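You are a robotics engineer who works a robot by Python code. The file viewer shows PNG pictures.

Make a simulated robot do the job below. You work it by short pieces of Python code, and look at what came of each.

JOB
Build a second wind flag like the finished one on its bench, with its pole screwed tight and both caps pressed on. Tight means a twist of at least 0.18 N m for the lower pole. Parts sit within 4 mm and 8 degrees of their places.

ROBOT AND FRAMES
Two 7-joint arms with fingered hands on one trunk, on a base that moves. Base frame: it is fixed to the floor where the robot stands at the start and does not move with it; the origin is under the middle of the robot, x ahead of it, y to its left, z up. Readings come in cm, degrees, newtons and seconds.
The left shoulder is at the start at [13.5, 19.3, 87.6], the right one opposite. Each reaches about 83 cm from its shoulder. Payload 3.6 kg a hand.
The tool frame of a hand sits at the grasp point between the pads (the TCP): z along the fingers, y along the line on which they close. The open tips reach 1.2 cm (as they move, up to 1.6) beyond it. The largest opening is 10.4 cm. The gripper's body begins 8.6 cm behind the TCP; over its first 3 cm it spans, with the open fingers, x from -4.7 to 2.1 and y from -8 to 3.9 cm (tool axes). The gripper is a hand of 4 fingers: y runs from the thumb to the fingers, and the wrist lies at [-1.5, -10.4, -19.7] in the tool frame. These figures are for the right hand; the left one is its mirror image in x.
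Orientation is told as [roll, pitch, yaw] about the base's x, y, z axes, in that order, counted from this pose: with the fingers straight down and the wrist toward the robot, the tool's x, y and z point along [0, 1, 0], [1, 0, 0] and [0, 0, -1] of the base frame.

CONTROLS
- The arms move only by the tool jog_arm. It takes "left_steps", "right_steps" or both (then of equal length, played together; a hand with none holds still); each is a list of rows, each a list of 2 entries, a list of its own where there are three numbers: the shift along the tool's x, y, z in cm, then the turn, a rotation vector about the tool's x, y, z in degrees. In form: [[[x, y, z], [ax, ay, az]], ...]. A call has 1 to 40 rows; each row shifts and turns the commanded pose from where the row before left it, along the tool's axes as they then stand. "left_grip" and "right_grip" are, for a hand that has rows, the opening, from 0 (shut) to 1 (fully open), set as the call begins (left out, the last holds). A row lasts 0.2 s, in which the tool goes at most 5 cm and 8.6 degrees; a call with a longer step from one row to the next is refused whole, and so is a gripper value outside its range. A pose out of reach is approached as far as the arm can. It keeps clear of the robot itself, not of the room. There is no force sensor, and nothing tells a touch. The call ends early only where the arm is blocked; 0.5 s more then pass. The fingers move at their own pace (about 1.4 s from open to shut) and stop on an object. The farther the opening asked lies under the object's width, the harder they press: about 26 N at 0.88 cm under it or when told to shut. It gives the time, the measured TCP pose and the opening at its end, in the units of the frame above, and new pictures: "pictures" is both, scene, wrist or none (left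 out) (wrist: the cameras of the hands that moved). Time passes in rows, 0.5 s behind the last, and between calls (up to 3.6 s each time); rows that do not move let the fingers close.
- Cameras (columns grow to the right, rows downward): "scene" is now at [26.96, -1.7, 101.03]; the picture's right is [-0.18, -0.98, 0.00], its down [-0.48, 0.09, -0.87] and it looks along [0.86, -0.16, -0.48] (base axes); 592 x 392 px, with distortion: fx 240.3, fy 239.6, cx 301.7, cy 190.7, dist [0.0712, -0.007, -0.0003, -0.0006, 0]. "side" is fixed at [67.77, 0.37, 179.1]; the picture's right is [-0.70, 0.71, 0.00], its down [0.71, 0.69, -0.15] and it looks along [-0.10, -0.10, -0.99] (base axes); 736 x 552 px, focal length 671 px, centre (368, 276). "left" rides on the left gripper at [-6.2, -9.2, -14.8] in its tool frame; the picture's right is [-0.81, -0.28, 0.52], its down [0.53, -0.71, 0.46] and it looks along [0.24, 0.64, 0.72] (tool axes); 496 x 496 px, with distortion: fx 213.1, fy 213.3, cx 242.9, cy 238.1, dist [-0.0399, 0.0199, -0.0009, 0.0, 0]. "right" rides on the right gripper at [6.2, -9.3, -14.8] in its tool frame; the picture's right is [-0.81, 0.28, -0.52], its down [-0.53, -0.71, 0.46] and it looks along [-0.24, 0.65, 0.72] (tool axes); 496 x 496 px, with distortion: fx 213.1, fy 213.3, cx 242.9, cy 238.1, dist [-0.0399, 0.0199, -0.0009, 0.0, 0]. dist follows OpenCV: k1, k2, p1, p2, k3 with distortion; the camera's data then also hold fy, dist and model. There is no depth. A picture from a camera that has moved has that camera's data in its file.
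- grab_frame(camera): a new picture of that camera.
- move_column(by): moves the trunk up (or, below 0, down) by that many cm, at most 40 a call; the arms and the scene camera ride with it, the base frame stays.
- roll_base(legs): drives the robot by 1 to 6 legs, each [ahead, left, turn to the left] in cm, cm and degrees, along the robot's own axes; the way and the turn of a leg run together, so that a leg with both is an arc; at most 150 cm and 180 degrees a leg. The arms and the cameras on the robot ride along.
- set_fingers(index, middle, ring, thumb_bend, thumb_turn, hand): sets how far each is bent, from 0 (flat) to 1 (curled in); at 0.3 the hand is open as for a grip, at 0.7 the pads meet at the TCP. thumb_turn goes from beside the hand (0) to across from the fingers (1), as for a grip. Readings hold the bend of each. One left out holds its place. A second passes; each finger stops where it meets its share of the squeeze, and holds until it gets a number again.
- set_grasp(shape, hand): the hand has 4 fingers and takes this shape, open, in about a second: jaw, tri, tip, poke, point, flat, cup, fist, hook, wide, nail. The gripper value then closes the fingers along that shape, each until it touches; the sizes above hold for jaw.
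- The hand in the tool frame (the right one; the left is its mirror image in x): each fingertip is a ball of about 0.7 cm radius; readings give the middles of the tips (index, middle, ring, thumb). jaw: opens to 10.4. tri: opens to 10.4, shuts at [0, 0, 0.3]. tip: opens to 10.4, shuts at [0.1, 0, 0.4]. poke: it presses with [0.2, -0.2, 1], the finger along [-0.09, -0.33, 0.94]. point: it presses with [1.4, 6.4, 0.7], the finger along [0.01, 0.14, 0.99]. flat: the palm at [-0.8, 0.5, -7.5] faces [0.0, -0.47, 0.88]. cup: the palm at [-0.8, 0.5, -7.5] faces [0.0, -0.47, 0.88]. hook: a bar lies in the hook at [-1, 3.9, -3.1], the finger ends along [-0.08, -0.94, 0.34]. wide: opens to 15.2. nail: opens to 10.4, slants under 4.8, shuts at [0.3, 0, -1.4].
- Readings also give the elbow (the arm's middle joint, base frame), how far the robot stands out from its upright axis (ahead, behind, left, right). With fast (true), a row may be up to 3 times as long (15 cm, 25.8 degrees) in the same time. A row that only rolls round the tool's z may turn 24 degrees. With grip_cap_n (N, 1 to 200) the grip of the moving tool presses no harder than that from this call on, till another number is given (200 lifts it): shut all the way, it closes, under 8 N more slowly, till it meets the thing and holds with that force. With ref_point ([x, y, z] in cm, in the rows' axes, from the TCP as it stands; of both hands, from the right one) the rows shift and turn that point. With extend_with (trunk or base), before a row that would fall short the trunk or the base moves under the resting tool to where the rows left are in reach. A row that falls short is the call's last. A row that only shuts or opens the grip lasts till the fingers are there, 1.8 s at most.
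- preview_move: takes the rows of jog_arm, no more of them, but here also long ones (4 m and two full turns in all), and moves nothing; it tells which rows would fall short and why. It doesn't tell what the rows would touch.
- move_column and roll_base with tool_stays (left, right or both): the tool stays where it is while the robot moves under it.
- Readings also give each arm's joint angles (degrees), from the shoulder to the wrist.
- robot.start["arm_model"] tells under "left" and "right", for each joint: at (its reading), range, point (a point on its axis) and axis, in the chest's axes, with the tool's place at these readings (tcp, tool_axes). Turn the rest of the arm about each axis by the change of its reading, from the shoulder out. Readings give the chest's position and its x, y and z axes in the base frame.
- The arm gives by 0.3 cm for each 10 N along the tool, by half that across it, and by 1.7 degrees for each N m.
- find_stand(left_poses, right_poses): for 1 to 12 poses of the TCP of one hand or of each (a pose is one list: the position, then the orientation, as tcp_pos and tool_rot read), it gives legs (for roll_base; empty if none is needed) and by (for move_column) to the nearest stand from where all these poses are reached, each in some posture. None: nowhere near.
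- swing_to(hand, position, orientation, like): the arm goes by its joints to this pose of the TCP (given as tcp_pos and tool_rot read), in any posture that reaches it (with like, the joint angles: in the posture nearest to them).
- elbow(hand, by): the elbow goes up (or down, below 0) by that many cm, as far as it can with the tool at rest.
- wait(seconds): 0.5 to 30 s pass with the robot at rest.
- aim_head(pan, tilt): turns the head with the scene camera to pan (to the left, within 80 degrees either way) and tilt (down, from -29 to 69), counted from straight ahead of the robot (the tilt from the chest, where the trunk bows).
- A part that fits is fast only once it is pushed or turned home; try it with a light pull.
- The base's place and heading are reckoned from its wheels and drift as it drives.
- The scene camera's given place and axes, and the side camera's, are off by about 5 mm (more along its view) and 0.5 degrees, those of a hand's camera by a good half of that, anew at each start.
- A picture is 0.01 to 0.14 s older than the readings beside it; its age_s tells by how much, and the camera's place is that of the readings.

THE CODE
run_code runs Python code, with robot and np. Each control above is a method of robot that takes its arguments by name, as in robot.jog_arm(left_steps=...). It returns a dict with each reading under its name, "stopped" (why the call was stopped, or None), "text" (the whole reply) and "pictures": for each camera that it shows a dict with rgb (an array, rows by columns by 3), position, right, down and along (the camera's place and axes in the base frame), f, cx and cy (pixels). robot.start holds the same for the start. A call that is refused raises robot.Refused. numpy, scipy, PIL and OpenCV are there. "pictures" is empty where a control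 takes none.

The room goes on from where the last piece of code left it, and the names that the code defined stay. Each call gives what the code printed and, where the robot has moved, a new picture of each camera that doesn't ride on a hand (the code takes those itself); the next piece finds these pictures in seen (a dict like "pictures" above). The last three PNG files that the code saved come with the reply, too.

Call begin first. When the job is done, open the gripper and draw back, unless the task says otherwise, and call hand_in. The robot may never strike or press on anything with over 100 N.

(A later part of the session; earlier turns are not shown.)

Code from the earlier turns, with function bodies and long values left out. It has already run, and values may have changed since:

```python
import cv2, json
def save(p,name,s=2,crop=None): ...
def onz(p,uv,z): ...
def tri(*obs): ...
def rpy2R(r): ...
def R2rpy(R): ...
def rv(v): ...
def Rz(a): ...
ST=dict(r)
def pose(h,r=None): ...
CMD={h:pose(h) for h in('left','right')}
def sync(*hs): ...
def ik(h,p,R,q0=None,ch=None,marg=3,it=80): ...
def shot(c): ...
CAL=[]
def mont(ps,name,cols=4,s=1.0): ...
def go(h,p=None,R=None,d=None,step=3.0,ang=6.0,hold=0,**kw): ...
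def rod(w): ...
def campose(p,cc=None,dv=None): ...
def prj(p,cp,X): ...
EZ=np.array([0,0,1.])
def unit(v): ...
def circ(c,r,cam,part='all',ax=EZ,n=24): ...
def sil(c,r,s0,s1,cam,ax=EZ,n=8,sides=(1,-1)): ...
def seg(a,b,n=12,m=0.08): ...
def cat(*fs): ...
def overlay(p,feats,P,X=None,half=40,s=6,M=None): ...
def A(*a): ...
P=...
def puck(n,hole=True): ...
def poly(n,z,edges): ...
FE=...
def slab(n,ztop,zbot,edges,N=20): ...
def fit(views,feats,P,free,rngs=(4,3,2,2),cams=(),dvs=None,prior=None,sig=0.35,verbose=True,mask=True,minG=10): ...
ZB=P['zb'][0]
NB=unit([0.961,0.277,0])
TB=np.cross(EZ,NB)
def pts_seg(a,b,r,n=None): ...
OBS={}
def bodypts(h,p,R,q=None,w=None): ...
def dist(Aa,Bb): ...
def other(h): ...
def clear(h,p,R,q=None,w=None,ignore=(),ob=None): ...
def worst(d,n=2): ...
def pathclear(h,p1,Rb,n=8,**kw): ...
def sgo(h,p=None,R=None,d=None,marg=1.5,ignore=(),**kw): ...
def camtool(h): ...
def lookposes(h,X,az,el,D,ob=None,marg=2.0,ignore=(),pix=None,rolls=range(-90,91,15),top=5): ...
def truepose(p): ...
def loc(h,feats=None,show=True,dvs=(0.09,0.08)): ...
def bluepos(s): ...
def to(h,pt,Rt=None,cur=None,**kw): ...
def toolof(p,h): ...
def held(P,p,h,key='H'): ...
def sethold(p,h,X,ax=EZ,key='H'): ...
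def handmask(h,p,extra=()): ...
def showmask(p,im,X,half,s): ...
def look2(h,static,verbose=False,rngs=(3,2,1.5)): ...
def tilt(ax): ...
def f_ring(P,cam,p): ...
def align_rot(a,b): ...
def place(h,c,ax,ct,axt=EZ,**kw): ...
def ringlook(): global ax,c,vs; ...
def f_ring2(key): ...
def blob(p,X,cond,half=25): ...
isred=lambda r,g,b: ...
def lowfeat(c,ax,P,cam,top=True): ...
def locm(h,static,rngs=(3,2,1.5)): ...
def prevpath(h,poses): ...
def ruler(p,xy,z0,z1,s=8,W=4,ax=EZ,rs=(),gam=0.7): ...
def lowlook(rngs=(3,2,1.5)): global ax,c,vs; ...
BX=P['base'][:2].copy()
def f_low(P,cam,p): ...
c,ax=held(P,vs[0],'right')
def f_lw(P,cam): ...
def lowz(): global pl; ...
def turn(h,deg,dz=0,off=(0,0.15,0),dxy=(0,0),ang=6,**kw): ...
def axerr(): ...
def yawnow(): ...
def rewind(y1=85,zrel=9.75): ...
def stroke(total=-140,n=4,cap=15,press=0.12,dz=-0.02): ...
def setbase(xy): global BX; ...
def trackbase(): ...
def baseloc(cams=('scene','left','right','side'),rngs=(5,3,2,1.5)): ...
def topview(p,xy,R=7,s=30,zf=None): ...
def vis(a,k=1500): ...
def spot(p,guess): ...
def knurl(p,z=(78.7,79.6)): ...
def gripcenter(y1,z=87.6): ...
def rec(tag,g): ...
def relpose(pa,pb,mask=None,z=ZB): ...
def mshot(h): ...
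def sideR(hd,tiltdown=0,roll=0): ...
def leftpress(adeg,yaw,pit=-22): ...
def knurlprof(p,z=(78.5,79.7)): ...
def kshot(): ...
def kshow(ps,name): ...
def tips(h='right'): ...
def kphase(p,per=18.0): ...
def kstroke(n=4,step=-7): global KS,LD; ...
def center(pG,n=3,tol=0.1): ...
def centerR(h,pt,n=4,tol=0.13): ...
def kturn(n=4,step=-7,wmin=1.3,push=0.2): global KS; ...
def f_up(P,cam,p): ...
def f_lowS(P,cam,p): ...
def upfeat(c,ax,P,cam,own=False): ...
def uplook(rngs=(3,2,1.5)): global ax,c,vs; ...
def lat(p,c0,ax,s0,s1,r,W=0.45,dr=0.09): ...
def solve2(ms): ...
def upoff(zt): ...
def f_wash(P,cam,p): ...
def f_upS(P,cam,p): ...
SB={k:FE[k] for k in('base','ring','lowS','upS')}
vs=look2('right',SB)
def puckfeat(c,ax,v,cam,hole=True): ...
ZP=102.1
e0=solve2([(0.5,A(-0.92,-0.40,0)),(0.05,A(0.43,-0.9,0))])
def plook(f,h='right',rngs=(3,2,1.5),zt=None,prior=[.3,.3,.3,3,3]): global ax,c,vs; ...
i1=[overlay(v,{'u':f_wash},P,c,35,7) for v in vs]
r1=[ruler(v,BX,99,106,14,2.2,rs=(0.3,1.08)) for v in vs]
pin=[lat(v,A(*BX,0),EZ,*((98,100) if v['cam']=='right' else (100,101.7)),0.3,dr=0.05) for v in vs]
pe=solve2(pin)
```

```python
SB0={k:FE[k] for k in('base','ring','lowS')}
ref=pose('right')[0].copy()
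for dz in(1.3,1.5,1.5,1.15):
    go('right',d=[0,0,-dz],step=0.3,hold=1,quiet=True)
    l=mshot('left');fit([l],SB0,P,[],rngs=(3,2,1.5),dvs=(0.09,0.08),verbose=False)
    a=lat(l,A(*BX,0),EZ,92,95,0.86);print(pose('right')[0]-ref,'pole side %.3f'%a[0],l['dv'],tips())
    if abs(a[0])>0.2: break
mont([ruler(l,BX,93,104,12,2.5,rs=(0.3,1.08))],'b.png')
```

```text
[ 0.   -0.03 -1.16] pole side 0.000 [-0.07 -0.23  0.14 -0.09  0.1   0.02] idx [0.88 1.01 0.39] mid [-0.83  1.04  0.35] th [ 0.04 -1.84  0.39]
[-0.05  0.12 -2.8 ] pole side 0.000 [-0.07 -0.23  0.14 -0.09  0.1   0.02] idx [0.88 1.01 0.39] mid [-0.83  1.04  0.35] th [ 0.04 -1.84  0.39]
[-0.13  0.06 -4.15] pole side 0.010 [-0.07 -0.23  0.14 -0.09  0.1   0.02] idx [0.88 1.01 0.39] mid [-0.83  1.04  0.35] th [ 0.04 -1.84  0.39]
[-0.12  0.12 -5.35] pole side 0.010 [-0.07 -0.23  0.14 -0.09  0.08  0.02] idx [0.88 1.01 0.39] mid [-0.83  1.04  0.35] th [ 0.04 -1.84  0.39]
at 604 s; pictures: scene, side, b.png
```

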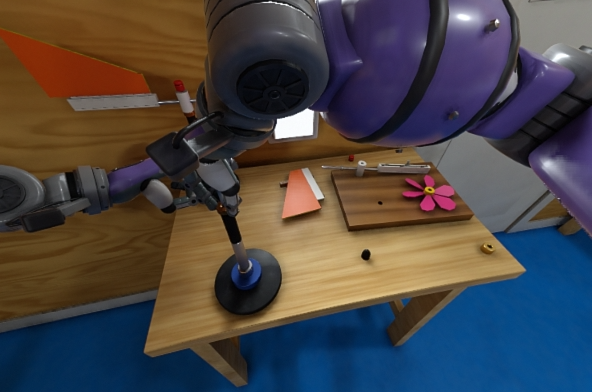

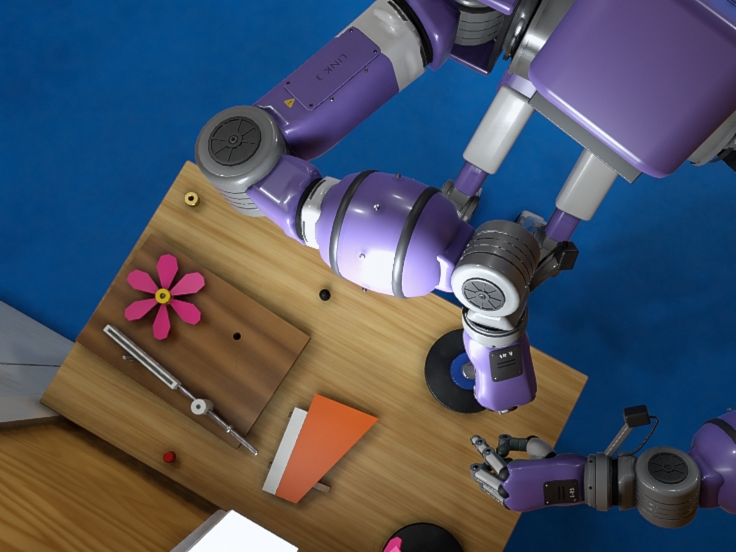

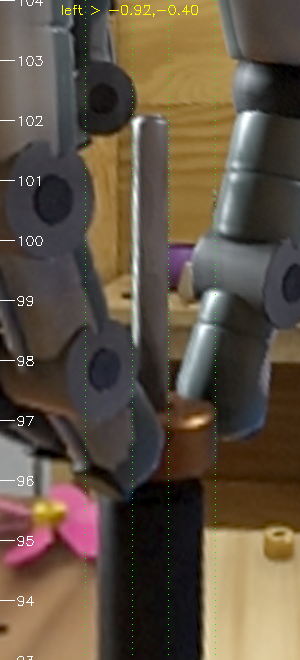

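```python
go('right',d=[0,0,-0.2],hold=1,quiet=True)
go('right',grip=0.38,hold=1,quiet=True)
go('right',d=[0,0,8.5],step=1.2,hold=1)
sync('right');sgo('right',[64,-10,104],[0,0,25],step=2.5,marg=1)
l=mshot('left');fit([l],SB0,P,[],rngs=(3,2,1.5),dvs=(0.09,0.08),verbose=False)
mont([ruler(l,BX,93,104,12,2.5,rs=(0.3,1.08))],'b.png')
# boom geometry from stored views
def strip(p,a,b,W=3,s=40,up=EZ,face=True,gam=0.75):
    """picture resampled on a plane through the line a-b (facing the camera, or spanned with up)"""
    a=A(*a);b=A(*b);d=unit(b-a);cp=campose(p);L=np.linalg.norm(b-a)
    if face: v=cp[0]-(a+b)/2;w=unit(np.cross(v,d));w=w*np.sign(w@up+1e-9)
    else: w=unit(up)
    ts=np.arange(0,L,1/s);ys=np.arange(W,-W,-1/s);X=a+ts[None,:,None]*d+ys[:,None,None]*w
    uv=prj(p,cp,X.reshape(-1,3)).reshape(len(ys),len(ts),2).astype(np.float32);im=cv2.remap(p['rgb'],uv[...,0],uv[...,1],cv2.INTER_CUBIC);im=(255*(im/255.)**gam).astype(np.uint8)
    for t in range(int(L)+1): cv2.line(im,(int(t*s),0),(int(t*s),8),(255,255,255),1);cv2.putText(im,str(t),(int(t*s)+2,20),0,0.4,(255,255,255),1)
    im[len(ys)//2,::6]=(0,255,0);cv2.putText(im,'%s up=%s'%(p['cam'],np.round(w,2)),(5,len(ys)-6),0,0.45,(255,255,0),1)
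    return im
HX=P['hub'][:2].copy();ZR=P['hub'][3]-2.0
tipb=onz(CAL[27],(257,453.3),ZR);db=unit([*(tipb[:2]-HX),0]);print(tipb,db,np.degrees(np.arctan2(db[1],db[0])))
hb=A(*HX,ZR);nb=np.cross(EZ,db)
mont([strip(CAL[27],hb-20*db,hb+12*db,2.2,50,nb,False),strip(CAL[2],hb-20*db,hb+12*db,2.2,50,nb,True),strip(CAL[1],hb-20*db,hb+12*db,2.2,50,EZ,True),strip(CAL[19],hb-20*db,hb+12*db,2.2,50,EZ,False),strip(CAL[5],hb-20*db,hb+12*db,2.2,50,EZ,False)],'a.png',1)
```

```text
right p [ 56.37  10.55 105.51] rpy [-1.8  1.9 59.8] err [-0.21 -0.06 -0.15] [-0.15  0.09 -0.17] w 3.84 q [127.5, 25.6, -65.1, 118.3, -100.7, 90.0, -132.1]
right p [ 64.08 -10.14 104.01] rpy [ 0.3  0.2 25.1] err [ 0.08 -0.14  0.01] [0.19 0.31 0.1 ] w 3.84 q [121.0, 62.7, -58.8, 132.5, -102.0, 94.0, -122.2]
[86.87 -3.39 78.7 ] [-0.1   0.99  0.  ] 95.98254786017613
at 611 s; pictures: scene, side, b.png, a.png
```

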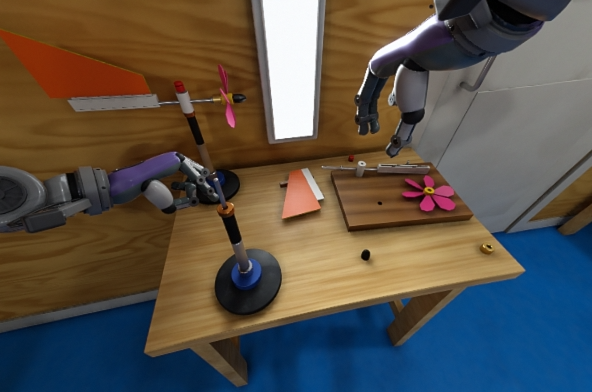

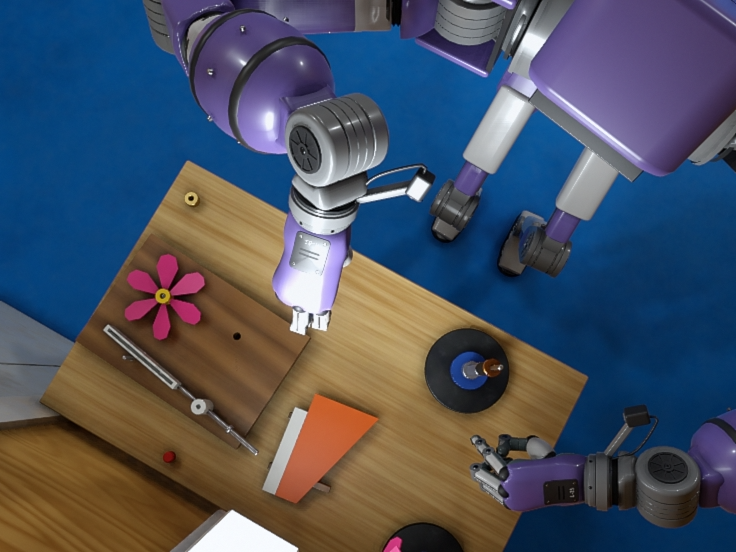

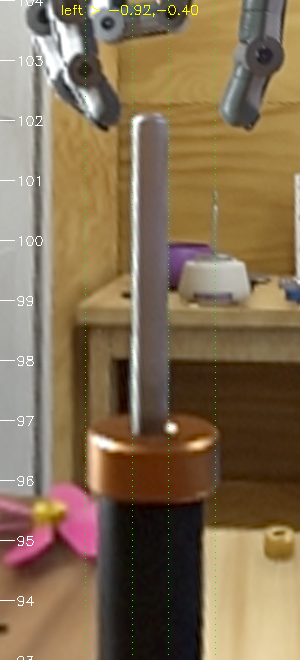

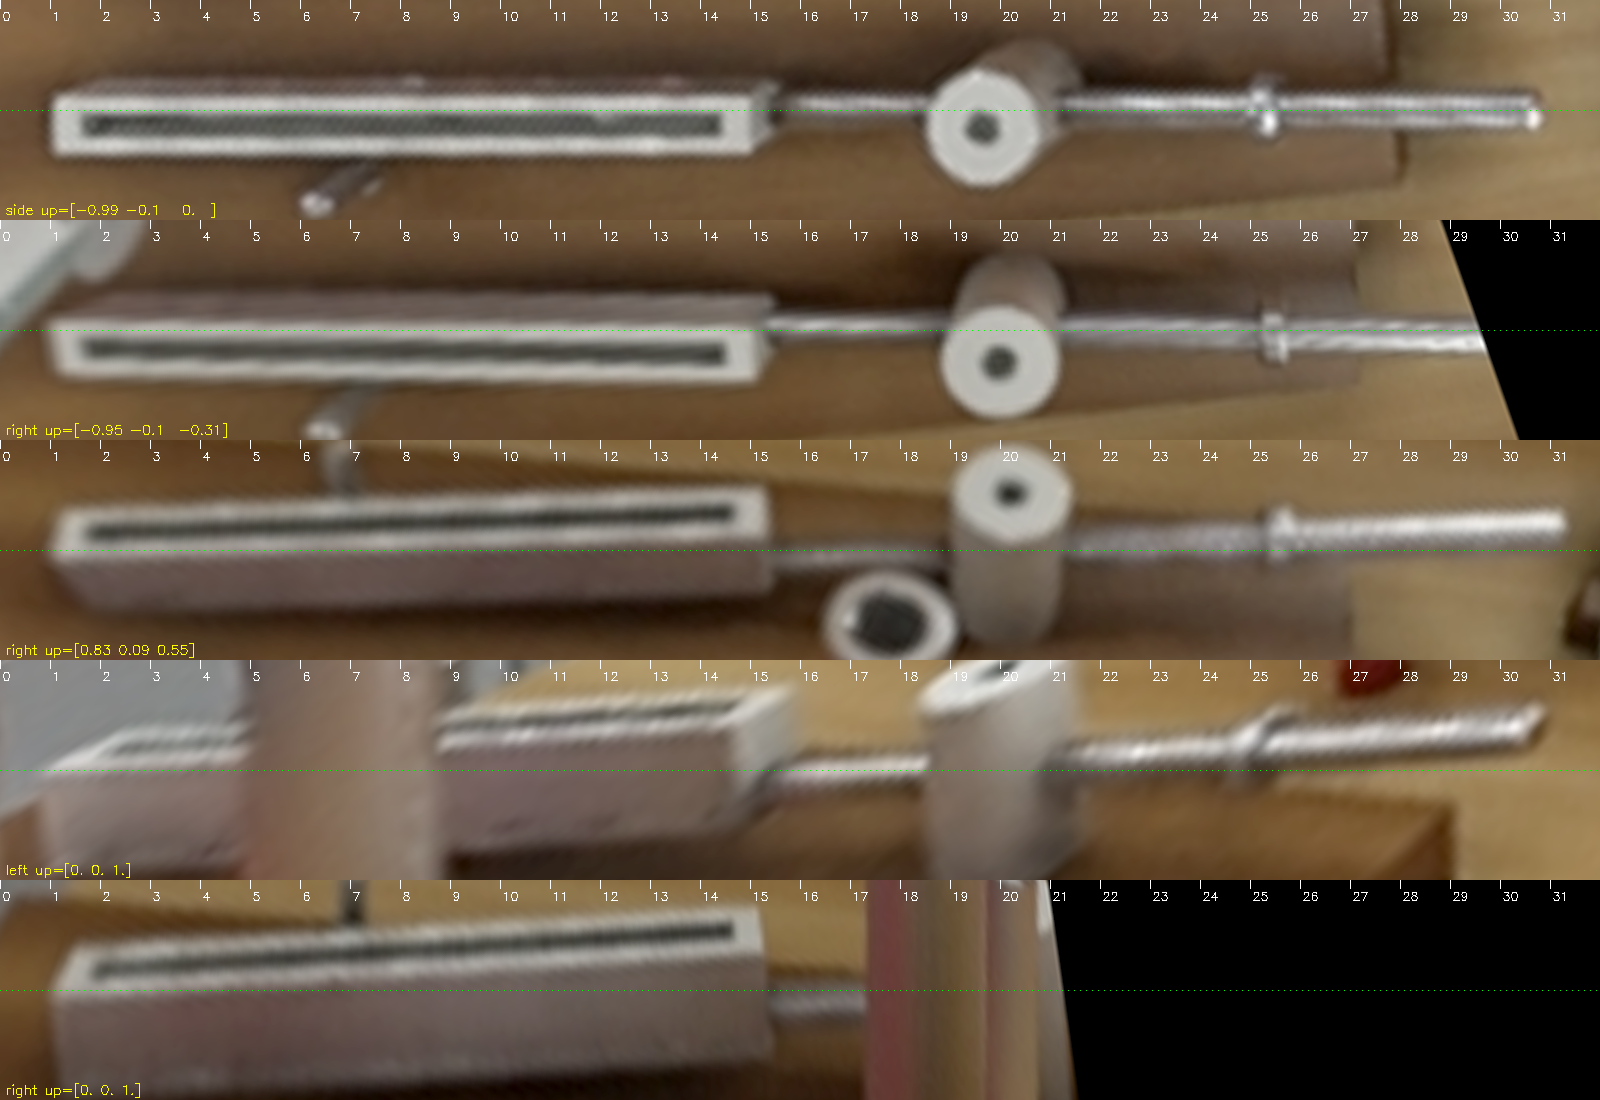

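```python
def M(i,u,v,ox=0,oy=0): return (CAL[i],((u-ox)/1.8,(v-oy)/1.8))
for n,o in dict(br=[M(1,150,200),M(9,1448,205,893),M(18,519,1043,0,893)],bl=[M(9,1365,112,893),M(18,447,1120,0,893)],outer_r=[M(1,182,221),M(9,1448,232,893),M(18,527,1050,0,893)],wallr=[M(1,194,208),M(9,1462,226,893)]).items():
    X,e=tri(*o);print(n,X,'n %.1f t %.1f'%(X@NB,X@TB),e)
print('bench back n',A(85.89,36.41,0)@NB,A(105.93,-33.1,0)@NB,'red',A(97.28,-12.61,0)@NB,A(97.28,-12.61,0)@TB)
for yaw in(-84,-54,6,30):
    pp=[*HX,80.3];q,e=ik('right',pp,[0,0,yaw],[110,40,-90,90,-120,90,-70]);print(yaw,e.round(2),q.round(),worst(clear('right',pp,[0,0,yaw],q,w=3.8,ignore=('boom',)),3))
for yaw in(-45,-20,0,20):
    pp=[97.28,-12.61,75.6];q,e=ik('right',pp,[0,0,yaw],[110,40,-90,60,-120,60,-90]);print('red',yaw,e.round(2),q.round(),worst(clear('right',pp,[0,0,yaw],q,w=3,ignore=('boom','bench')),3))
```

```text
br [93.21 -0.42 85.55] n 89.4 t -26.2 [0.18, 0.26, 0.21]
bl [90.17  9.51 85.5 ] n 89.3 t -15.8 [0.15, 0.15]
outer_r [95.45 -1.58 83.39] n 91.3 t -28.0 [0.18, 0.21, 0.24]
wallr [97.28 -1.53 84.08] n 93.0 t -28.4 [0.0, 0.0]
bench back n 92.61428393796642 92.61845341681415 red 89.98186297002421 -39.05988781913985
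-84 0.01 [ 112.   13.  -92.   28. -124.   97.  -63.] [('wall', 2.4), ('bench', 4.9), ('fin', 10.2)]
-54 0.01 [ 113.   30.  -94.   62. -129.   89.  -73.] [('wall', 2.8), ('bench', 4.9), ('fin', 13.5)]
6 0.0 [ 112.   49.  -94.   80. -125.   53. -124.] [('bench', 4.9), ('wall', 7.7), ('fin', 21.3)]
30 0.0 [ 112.   51.  -93.   74. -103.   41. -164.] [('bench', 4.9), ('wall', 7.2), ('other', 24.5)]
red -45 2.81 [ 107.    5. -101.    5. -117.   59. -103.] [('wall', -0.3), ('fin', 14.1), ('stud', 15.6)]
red -20 0.22 [ 107.   11.  -92.   11. -118.   47. -128.] [('wall', -1.3), ('fin', 16.5), ('stud', 18.9)]
red 0 0.01 [ 107.   21.  -90.   24. -109.   41. -149.] [('wall', -1.6), ('fin', 18.8), ('stud', 23.9)]
red 20 1.48 [ 110.   28. -103.   35.  -90.   32. -169.] [('wall', -1.7), ('fin', 22.2), ('other', 24.5)]
at 611 s; pictures: none, as the robot has not moved
```

```python
def clear(h,p,R,q=None,w=None,ignore=(),ob=None):
    R=rpy2R(R) if np.shape(R)==(3,) else R
    B=bodypts(h,A(*p),R,q,w);d={k:dist(B,v) for k,v in OBS.items() if k not in ignore}
    nn=B[:,:3]@NB;tt=B[:,:3]@TB
    dn=np.maximum(np.maximum(48.5-nn,tt-11.4),np.maximum(-61.3-tt,0));d['bench']=(np.where(B[:,2]>ZB,np.hypot(dn,B[:,2]-ZB),np.where(dn>0,dn,B[:,2]-ZB))-B[:,3]).min()
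    d['wall']=(93.0-nn-B[:,3]).min()
    d['lamp']=(np.linalg.norm(np.c_[np.maximum(89-nn,0),np.maximum(np.maximum(-28.5-tt,tt+13.4),0),np.maximum(83.3-B[:,2],0)],axis=1)-B[:,3]).min()
    o=other(h);d['other']=dist(B,bodypts(o,*pose(o),ST[o+'_joint angles']) if ob is None else ob)
    for k in ignore: d.pop(k,None)
    return d
# boom: hub centre, heading, pitch (axle up), roll ; dims
P['boom']=A(HX[0],HX[1],78.75,96.0,3.3,0.0)
P['bd']=A(1.07,2.0,0.3,0.3,-18.7,-4.7,0.62,1.35,-0.9,0.22,10.9,5.5)  # hub r, half h, hole r, rod r, ch rear, ch front, half w, top, bottom, slot half w, tip, collar
def boomframe(v): return v[:3].copy(),Rz(v[3])@rv([0,-v[4],0])@rv([v[5],0,0])
def boomfeat(c,Rb,P,cam,parts='hrc'):
    r,hh,rh,rr,x0,x1,hw,zt,zb,sw,xt,xc=P['bd'];d,n,u=Rb.T;F=[];L=(cam-c)@Rb
    if 'h' in parts:
        F+=[sil(c,r,-hh+0.2,-0.6,cam,u,4),sil(c,r,0.6,hh-0.2,cam,u,4)]
        F+=[circ(c+u*hh,r,cam,'far' if L[2]>hh else 'near',u,24),circ(c-u*hh,r,cam,'near' if L[2]>-hh else 'far',u,20)]
    if 'o' in parts: F+=[circ(c+u*hh,r,cam,'all',u,20),circ(c+u*hh,rh,cam,'all',u,12)]
    if 'r' in parts: F+=[sil(c,rr,1.8,xc-0.5,cam,d,6),sil(c,rr,xc+0.6,xt-0.3,cam,d,8)]
    if 'c' in parts:
        pt=lambda x,y,z:c+Rb@A(x,y,z);sg=np.sign(L[1])
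        F+=[seg(pt(x0,sg*hw,zb),pt(x1,sg*hw,zb),14),seg(pt(x0,sg*hw,zt),pt(x1,sg*hw,zt),14)]
        if L[2]>zt+1: F+=[seg(pt(x0,-sg*hw,zt),pt(x1,-sg*hw,zt),14),seg(pt(x0,-hw,zt),pt(x0,hw,zt),3,0.25),seg(pt(x1,-hw,zt),pt(x1,hw,zt),3,0.25)]
    if 's' in parts: F+=[seg(pt(x0+0.6,s*sw,zt),pt(x1-0.6,s*sw,zt),12) for s in(1,-1)]
    return cat(*F)
fb=lambda P,cam:boomfeat(*boomframe(P['boom']),P,cam,'horc')
bv=[CAL[i] for i in(1,2,3,27,19)]
fit(bv,{'b':fb},P,['boom',('bd',(0,1,3,4,5,6,7,8))],rngs=(3,2,1.5,1.5),prior={'boom':[.3,.3,.3,2,2,3],'bd':0.15});print(P['boom'],P['bd'])
sgo('right',[84,-14,92],[0,0,-30],step=2.5,quiet=True)
sgo('right',[*HX,84],[0,0,-54],step=2,hold=1,marg=1)
SBd={k:FE[k] for k in('board','bench','prop','red','brass','vane','nose')}
p=locm('right',SBd);save(overlay(p,{**SBd,'b':fb},P,s=2),'a.png',1)
mont([overlay(CAL[i],{'b':fb},P,[88.5,-19,79],100,3) for i in(1,2,27)],'b.png')
```

```text
rng 1.5 n 676 med|r| 0.178 frac>1px 0.03
[ 87.97 -14.    78.9   96.96   4.57  -0.33] [  1.09   1.82   0.3    0.27 -18.97  -4.73   0.6    1.43  -0.57   0.22  10.9    5.5 ]
right p [ 88.05 -14.09  84.01] rpy [ -0.2   0.4 -54.2] err [0.05 0.03 0.01] [ 0.21  0.4  -0.2 ] w 3.84 q [107.2, 30.3, -75.2, 63.9, -140.6, 98.1, -80.1]
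dv [ 0.04 -0.13 -0.   -0.02  0.03 -0.03] true [ 88.09 -14.22  84.01] [ -0.23   0.4  -54.23]
at 615 s; pictures: scene, side, a.png, b.png
```

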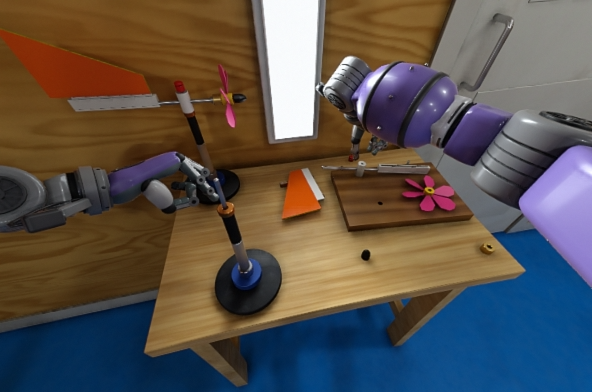

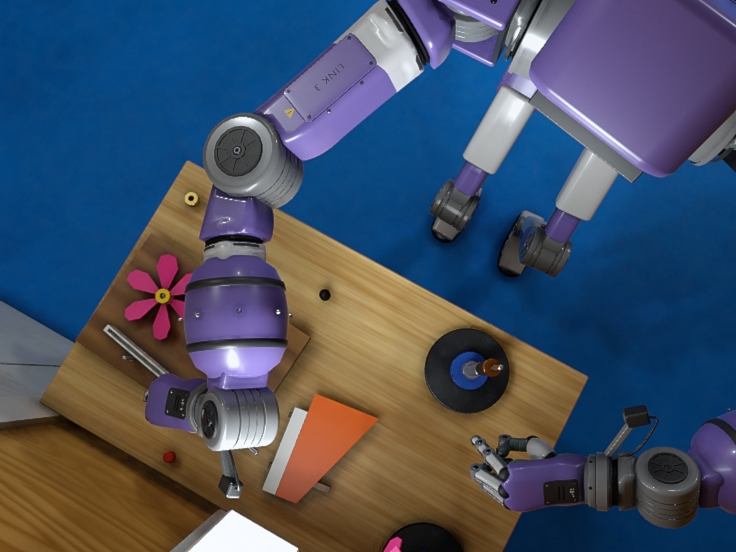

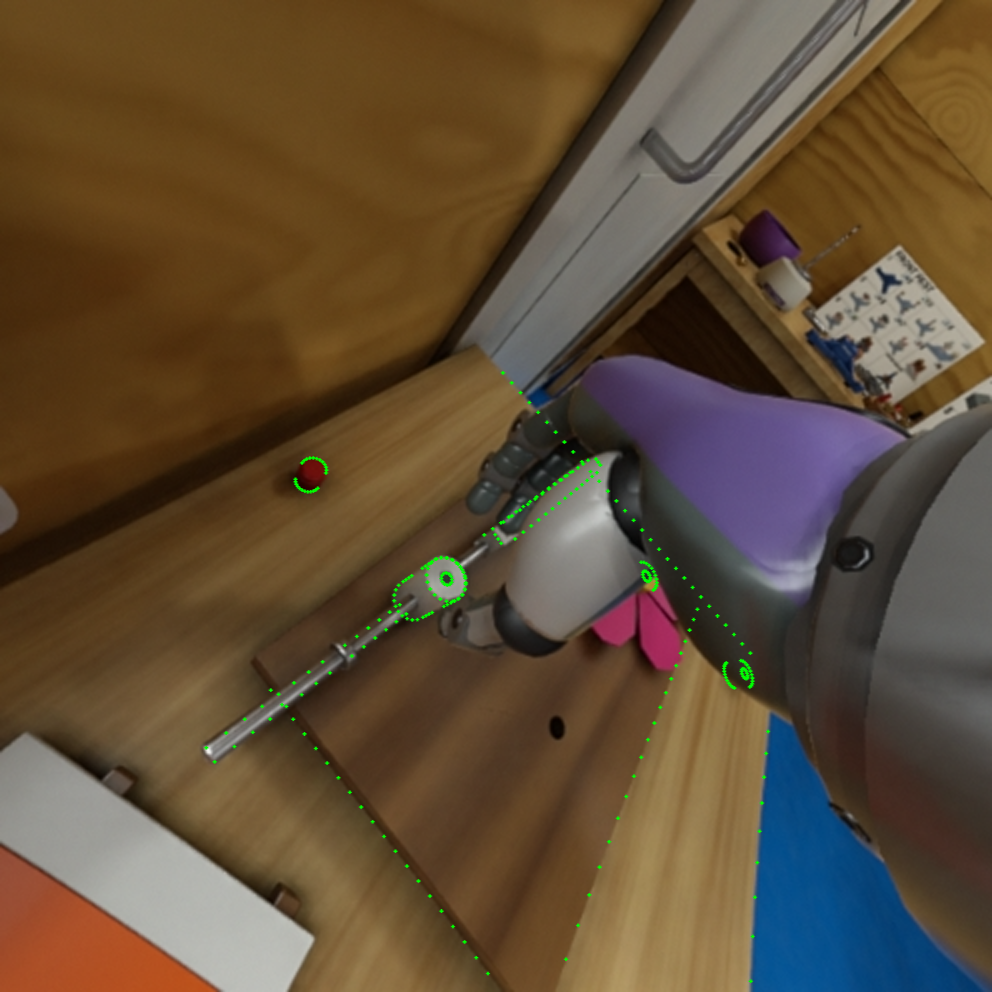

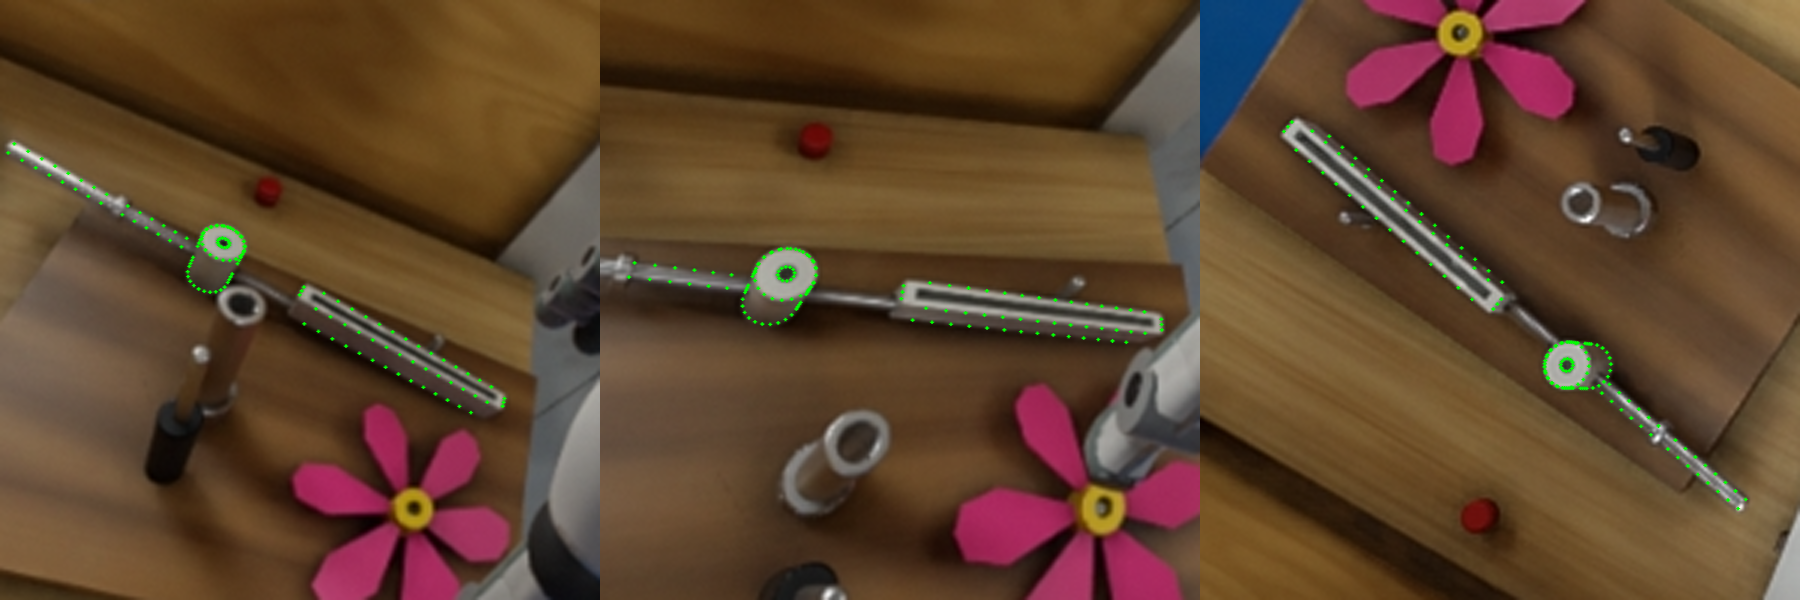

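```python
P['bd']=np.r_[P['bd'][:12],2.15];P['bd'][1]=1.85
def boomfeat(c,Rb,P,cam,parts='hrc'):
    r,hh,rh,rr,x0,x1,hw,zt,zb,sw,xt,xc,hb=P['bd'];d,n,u=Rb.T;F=[];L=(cam-c)@Rb
    pt=lambda x,y,z:c+Rb@A(x,y,z)
    if 'h' in parts: F+=[sil(c,r,-hb+0.2,-0.5,cam,u,6),circ(c-u*hb,r,cam,'near',u,24)]
    if 'u' in parts: F+=[circ(c-u*hb,r,cam,'far',u,24),circ(c-u*hb,rh+0.03,cam,'all',u,12)]
    if 'o' in parts: F+=[circ(c+u*hh,r,cam,'all',u,20),circ(c+u*hh,rh,cam,'all',u,12)]
    if 'r' in parts: F+=[sil(c,rr,2.2,xc-0.5,cam,d,6),sil(c,rr,xc+0.6,xt-0.3,cam,d,8)]
    if 'c' in parts:
        sg=np.sign(L[1]);F+=[seg(pt(x0,sg*hw,zb),pt(x1,sg*hw,zb),14),seg(pt(x0,sg*hw,zt),pt(x1,sg*hw,zt),14)]
    if 't' in parts: F+=[seg(pt(x0,s*hw,zt),pt(x1,s*hw,zt),14) for s in(1,-1)]+[seg(pt(x0,-hw,zt),pt(x0,hw,zt),3,0.25),seg(pt(x1,-hw,zt),pt(x1,hw,zt),3,0.25)]
    if 's' in parts: F+=[seg(pt(x0+0.6,s*sw,zt),pt(x1-0.6,s*sw,zt),12) for s in(1,-1)]
    return cat(*F)
cb,Rb_=boomframe(P['boom'])
Rg=align_rot(EZ,Rb_[:,2])@rpy2R([0,0,-54]);tgt=cb+Rb_[:,2]*(1.85-0.4)-Rg@A(0.03,0.05,0)
to('right',tgt+Rb_[:,2]*1.8,Rg,cur=truepose(p),step=1,hold=1)
SBb={**SBd,'b':lambda P,cam:boomfeat(*boomframe(P['boom']),P,cam,'hor')}
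p=locm('right',SBb)
to('right',tgt,Rg,cur=truepose(p),step=0.5,hold=1);p=locm('right',SBb);print(tgt)
if np.linalg.norm(truepose(p)[0]-tgt)>0.15: to('right',tgt,cur=truepose(p),hold=1);p=locm('right',SBb)
i1=overlay(p,SBb,P,tgt,70,4)
go('right',grip=0.0,cap=5,hold=1,quiet=True);go('right',grip=0.0,cap=15,hold=2);print(tips())
p=locm('right',SBd);i2=overlay(p,SBb,P,tgt,70,4)
def setholdR(p,h,c,Rb,key='HB'):
    pt,Rt=toolof(p,h);P[key]=np.r_[Rt.T@(c-pt),0,0,0];P[key+'R']=Rt.T@Rb
def heldR(P,p,h,key='HB'):
    pt,Rt=toolof(p,h);v=P[key];return pt+Rt@v[:3],Rt@P[key+'R']@rod(v[3:])
setholdR(p,'right',cb,Rb_)
def f_boom(P,cam,p): return boomfeat(*heldR(P,p,'right'),P,cam,p.get('parts','hor'))
go('right',d=[0,0,1.5],step=0.3,hold=1);print(tips())
p=locm('right',SBd);i3=overlay(p,{'b':f_boom},P,tgt,70,4);mont([i1,i2,i3],'a.png')
```

```text
right p [ 87.85 -14.05  82.12] rpy [  2.6   3.6 -53.5] err [ 0.02  0.08 -0.01] [0.06 0.23 0.22] w 3.84 q [104.7, 32.5, -73.8, 66.0, -139.4, 94.3, -78.6]
dv [ 0.02 -0.16  0.02 -0.06 -0.06  0.05] true [ 87.87 -14.21  82.14] [  2.62   3.52 -53.45]
right p [ 87.93 -13.65  80.31] rpy [  2.7   3.9 -54. ] err [ 0.05  0.37 -0.02] [0.17 0.05 0.17] w 3.84 q [103.2, 31.7, -74.2, 64.4, -139.7, 92.5, -77.6]
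dv [ 0.06 -0.17  0.15 -0.04 -0.06  0.01] true [ 87.99 -13.82  80.46] [  2.72   3.83 -53.99]
[ 87.92 -14.09  80.34]
right p [ 87.91 -14.09  80.14] rpy [  2.8   3.9 -54. ] err [ 0.1   0.21 -0.07] [ 0.23 -0.03  0.17] w 3.84 q [103.0, 32.1, -74.2, 64.5, -139.7, 92.1, -77.7]
dv [-0.06 -0.06  0.03  0.01 -0.06  0.02] true [ 87.85 -14.15  80.17] [  2.86   3.87 -53.98]
right p [ 87.9  -14.06  80.13] rpy [  2.8   3.9 -54. ] err [ 0.09  0.24 -0.08] [ 0.23 -0.03  0.17] w 1.3 q [103.0, 32.0, -74.2, 64.5, -139.8, 92.1, -77.6]
idx [0.9  1.48 0.48] mid [-0.97  1.3   0.36] th [-0.03 -1.37  0.25]
dv [-0.02 -0.07  0.01 -0.04  0.04 -0.03] true [ 87.88 -14.13  80.14] [  2.75   3.89 -54.03]
right p [ 87.96 -14.06  81.61] rpy [  2.8   4.  -54.1] err [ 0.15  0.24 -0.1 ] [0.31 0.03 0.07] w 1.28 q [104.4, 32.4, -73.8, 65.3, -139.1, 93.7, -78.2]
idx [0.9  1.48 0.48] mid [-0.89  1.33  0.43] th [ 0.03 -1.22  0.34]
dv [-0.03 -0.09  0.02 -0.06  0.06 -0.  ] true [ 87.93 -14.15  81.63] [  2.72   3.99 -54.11]
at 622 s; pictures: scene, side, a.png
```

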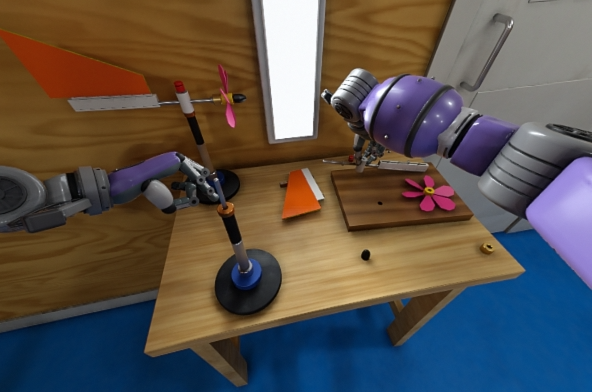

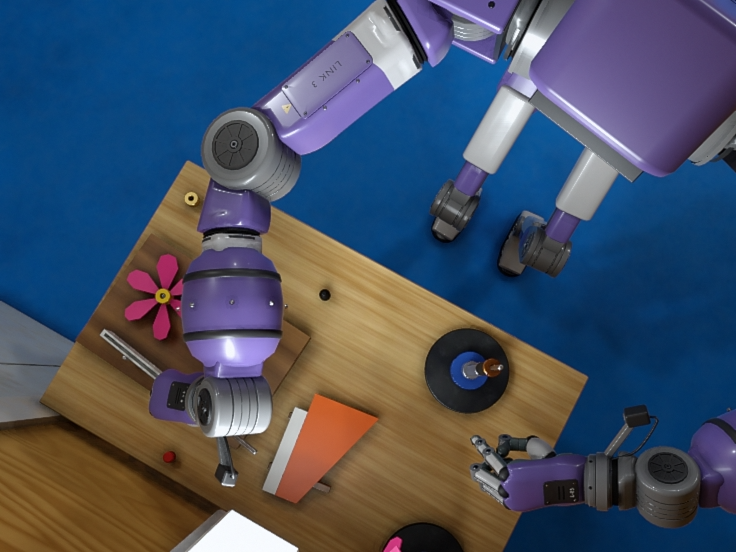

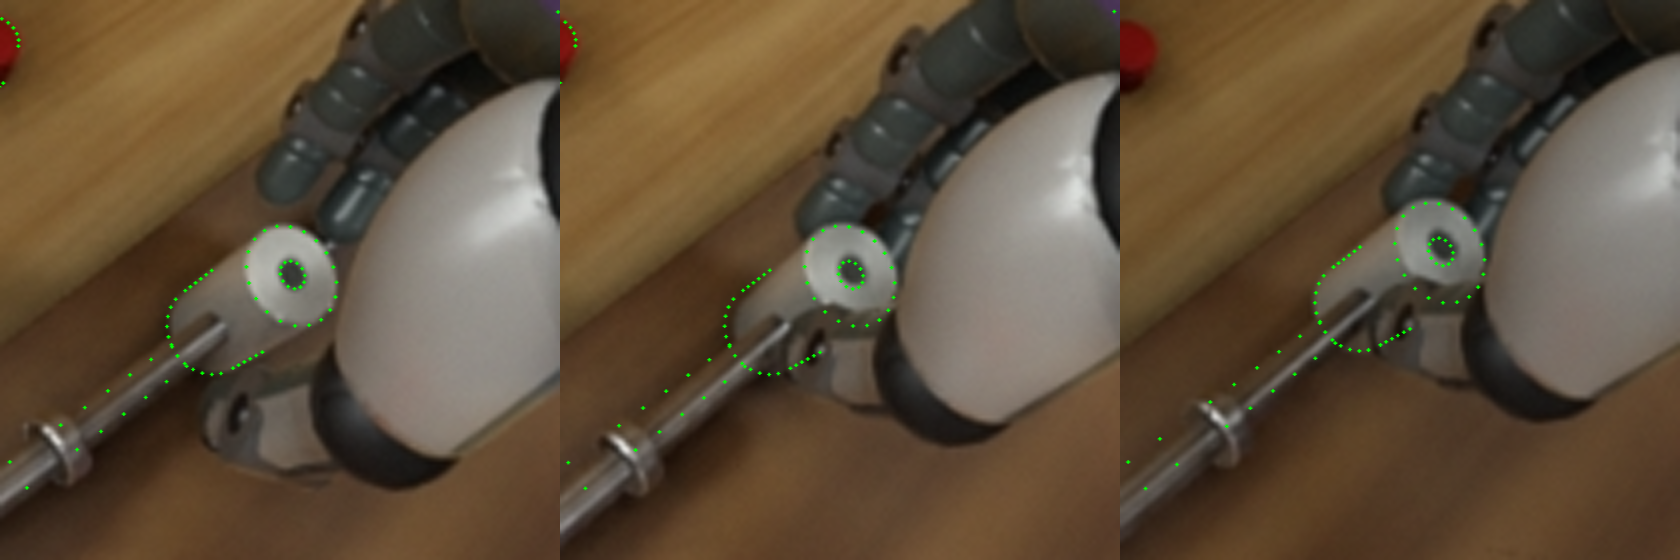

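```python
go('right',d=[-0.6,0,2],step=0.4,quiet=True)
go('right',d=[-1,0,6],step=1,hold=1);print(tips())
p=locm('right',SBd);s=shot('scene');sd2=shot('side');fit([s],SBd,P,[],rngs=(3,2,1.5),dvs=(0.15,0.15),verbose=False)
for v in(s,sd2): v['tp_right']=truepose(p)
p['mask'][:]=0;s['parts']='c';sd2['parts']='t'
mont([overlay(p,{'b':f_boom},P,heldR(P,p,'right')[0],120,3),overlay(s,{'b':f_boom},P,heldR(P,p,'right')[0]+[0,-4,0],72,5),overlay(sd2,{'b':f_boom},P,heldR(P,p,'right')[0]+[0,-4,0],120,3)],'a.png',3,0.85)
```

```text
right p [ 86.16 -14.1   89.75] rpy [  2.9   4.  -54.1] err [-0.05  0.2   0.04] [ 0.37 -0.05  0.06] w 1.32 q [110.7, 36.1, -71.8, 74.8, -135.3, 104.1, -78.5]
idx [1.   1.41 0.36] mid [-0.88  1.25  0.43] th [-0.01 -1.34  0.34]
dv [-0.03 -0.17 -0.04 -0.08 -0.01 -0.01] true [ 86.13 -14.27  89.71] [  2.86   3.93 -54.11]
at 625 s; pictures: scene, side, a.png
```

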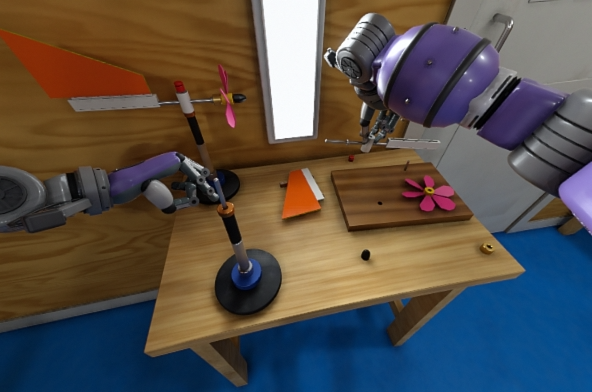

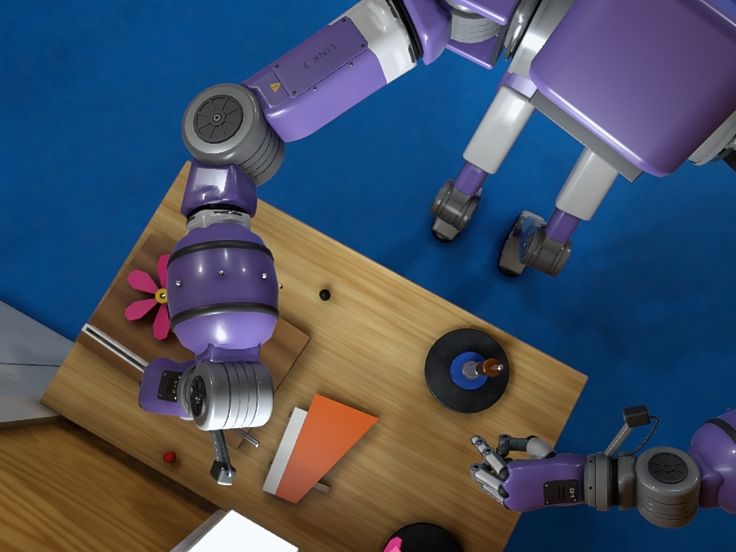

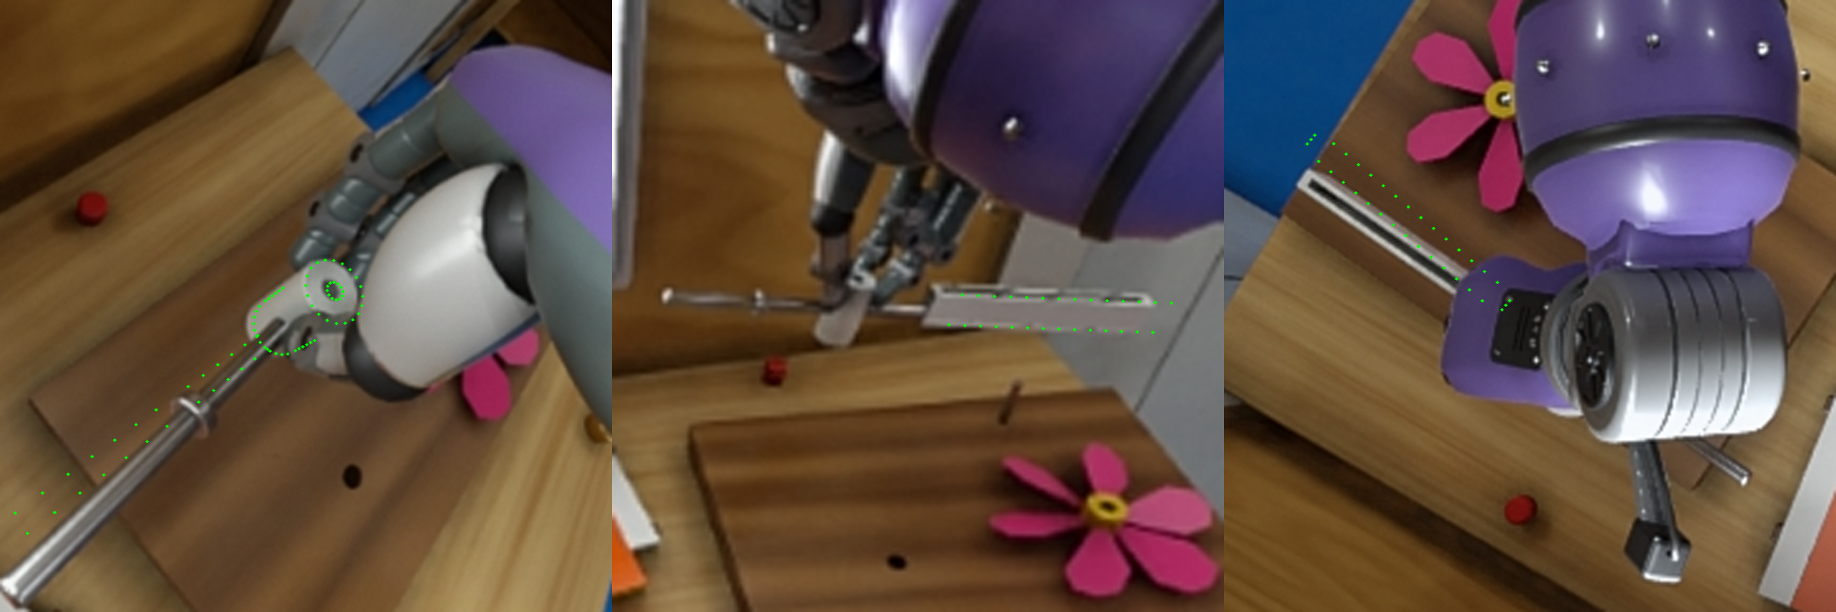

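```python
P['HB'][5]=5.0;P['HB'][4]=-1.5
fit([p,s,sd2],{'b':f_boom},P,['HB'],rngs=(6,4,3,2,1.5),prior={'HB':[.3,.3,.3,4,4,4]});print(P['HB'])
def boomang(Rb): d=Rb[:,0];return np.degrees(np.arctan2(d[1],d[0])).round(2),np.degrees(np.arcsin(d[2])).round(2),np.degrees(np.arcsin(Rb[2,1])).round(2)
cb,Rb_=heldR(P,p,'right');print(cb,boomang(Rb_))
mont([overlay(p,{'b':f_boom},P,cb,120,3),overlay(s,{'b':f_boom},P,cb+[0,-4,0],72,5),overlay(sd2,{'b':f_boom},P,cb+[0,-4,0],120,3)],'a.png',3,0.7)
OBS.pop('boom')
def boompts(c,Rb):
    return np.vstack([pts_seg(c+Rb@A(-19,0,0.4),c+Rb@A(-4.7,0,0.4),1.2),pts_seg(c+Rb@A(-4.7,0,0),c+Rb@A(10.9,0,0),0.4),pts_seg(c+Rb@A(0,0,-1.2),c+Rb@A(0,0,1),1.1)])
hd=-122
ps=A(*BX,106);Rs=rpy2R([0,0,80]);q,e=ik('right',ps,Rs,[125,27,-65,120,-100,85,-140]);print(q,e)
ob=np.vstack([bodypts('right',ps,Rs,q,3.0),bodypts('right',ps-[0,0,6],Rs,q,3.0)]+[boompts(A(*BX,z),Rz(hd)) for z in(98.5,102,105)])
for az,el,D_ in((140,0,15),(150,0,15),(130,-5,15),(150,-8,15)):
    print(az,el,D_);o=lookposes('left',[*BX,101],az,el,D_,ob=ob,top=2,marg=2.5)
```

```text
rng 1.5 n 123 med|r| 0.286 frac>1px 0.08
[ 0.24 -0.03  1.4   0.22 -4.11  5.99]
[ 86.31 -13.98  88.34] (np.float64(102.95), np.float64(8.7), np.float64(-0.89))
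[ 123.2    29.23  -61.41  115.49  -91.41   81.91 -156.01] 0.01133561526878948
140 0 15
150 0 15
130 -5 15
150 -8 15
[58.9  15.23 88.52] [-51.02 -19.49  21.01] [('other', 3.3), ('stud', 3.4)] [ 118.   67. -121.  135.  148.   37.  -23.] (0.65, -0.5)
[61.03 15.58 92.7 ] [-86.52  -5.36  48.99] [('other', 2.5), ('stud', 3.9)] [ 65.  59. -73. 134. 133.  51.   0.] (0.75, 0.25)
at 625 s; pictures: a.png
```

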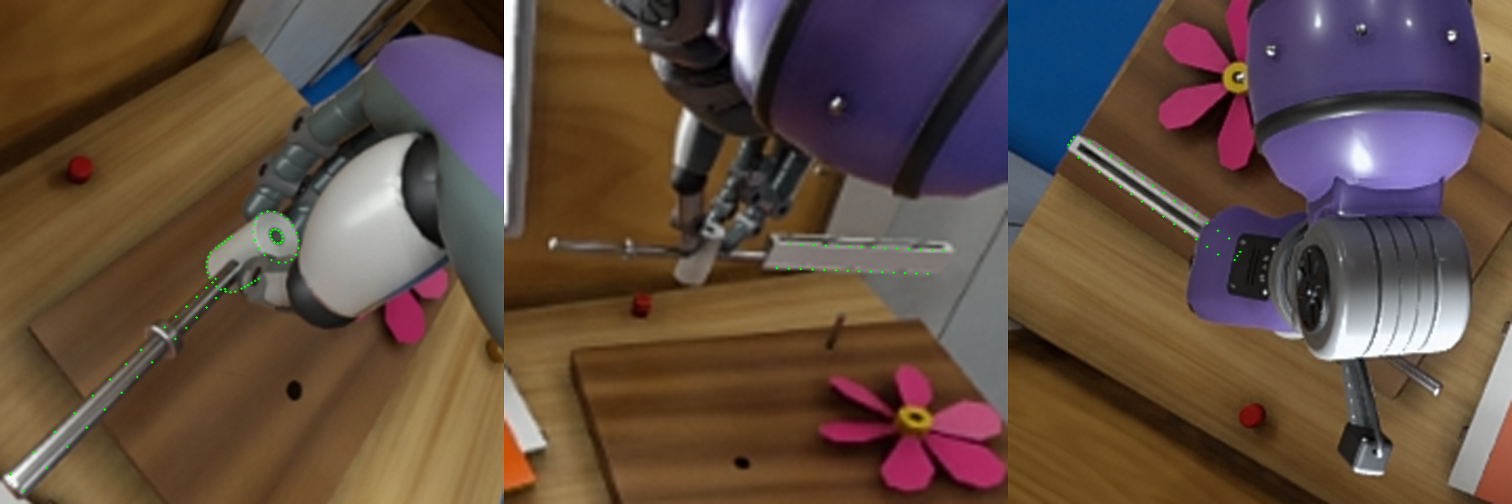

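```python
Bl=bodypts('left',*pose('left'),ST['left_joint angles'])
pt,Rt=truepose(p);Rin=Rt.T@Rb_;cin=Rt.T@(cb-pt)
for hd in(190,200,210,220):
    Rh=Rz(hd)@Rin.T;ph=A(*BX,106.5)-Rh@cin;q,e=ik('right',ph,Rh,[125,27,-65,120,-100,85,-130])
    bp=np.vstack([boompts(A(*BX,z),Rz(hd)) for z in(98.5,102,106)])
    print(hd,R2rpy(Rh),q.round(),e.round(2),'left %.1f fin %.1f'%(dist(bp,Bl),dist(bp,OBS['fin'])),worst(clear('right',ph,Rh,q,w=1.3,ignore=('stud',))))
```

```text
190 [-1.36 -3.73 33.  ] [ 136.   22.  -69.  123. -107.  102. -100.] 0.01 left 3.8 fin 2.1 [('other', 12.4), ('fin', 19.2)]
200 [-1.36 -3.73 43.  ] [ 133.   25.  -67.  123. -106.   96. -111.] 0.0 left 2.5 fin 2.3 [('other', 12.4), ('fin', 18.9)]
210 [-1.36 -3.73 53.  ] [ 131.   28.  -65.  123. -104.   90. -122.] 0.0 left 1.2 fin 4.8 [('other', 12.4), ('fin', 18.7)]
220 [-1.36 -3.73 63.  ] [ 128.   29.  -63.  121. -100.   86. -134.] 0.0 left -0.2 fin 7.9 [('other', 12.5), ('fin', 18.7)]
at 625 s; pictures: none, as the robot has not moved
```

```python
def boomto(c,Rb,cur=None,**kw):
    c0,R0_=cur;Q=Rb@R0_.T;p0,Ra=CMD['right'];pc=pose('right')[0];pn=A(*c)+Q@(pc-c0)
    return go('right',p0+pn-pc,Q@Ra,**kw)
def boomnow(): pt,Rt=pose('right');v=P['HB'];return pt+Rt@v[:3],Rt@P['HBR']@rod(v[3:])
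boomto([76,-14,98],Rz(115),boomnow(),step=2,ang=4,quiet=True)
boomto([66,-5,106.5],Rz(183),boomnow(),step=2,ang=4,quiet=True)
boomto([*BX,106.3],Rz(183),boomnow(),step=1.5,ang=4,hold=1);print(tips())
def f_upS(P,cam,p):
    c=A(*P['base'][:2],0)
    return cat(sil(c,0.86,89.5,94.5,cam,EZ,12),sil(c,0.3,97.6,100.5,cam,EZ,8),sil(c,1.08,96.15,96.65,cam,EZ,3))
SB={**SB0,'upS':f_upS}
vs=look2('right',SB);vs[1]['parts']='hurc';vs[0]['parts']='hor'
mont([overlay(v,{'u':f_boom,**SB},P,s=2) for v in vs],'a.png',2,0.9)
```

```text
right p [ 56.17   9.98 107.72] rpy [-1.4 -3.5 26.2] err [-0.23  0.13  0.03] [ 0.04  0.21 -0.03] w 1.2 q [151.5, 22.3, -83.8, 120.9, -98.6, 92.0, -90.6]
idx [0.92 1.33 0.42] mid [-0.9   1.27  0.45] th [-0.08 -1.39  0.27]
dv [-0.11  0.04 -0.06 -0.01 -0.02  0.  ] [-0.06 -0.24  0.14 -0.08  0.13  0.02]
at 634 s; pictures: scene, side, a.png
```

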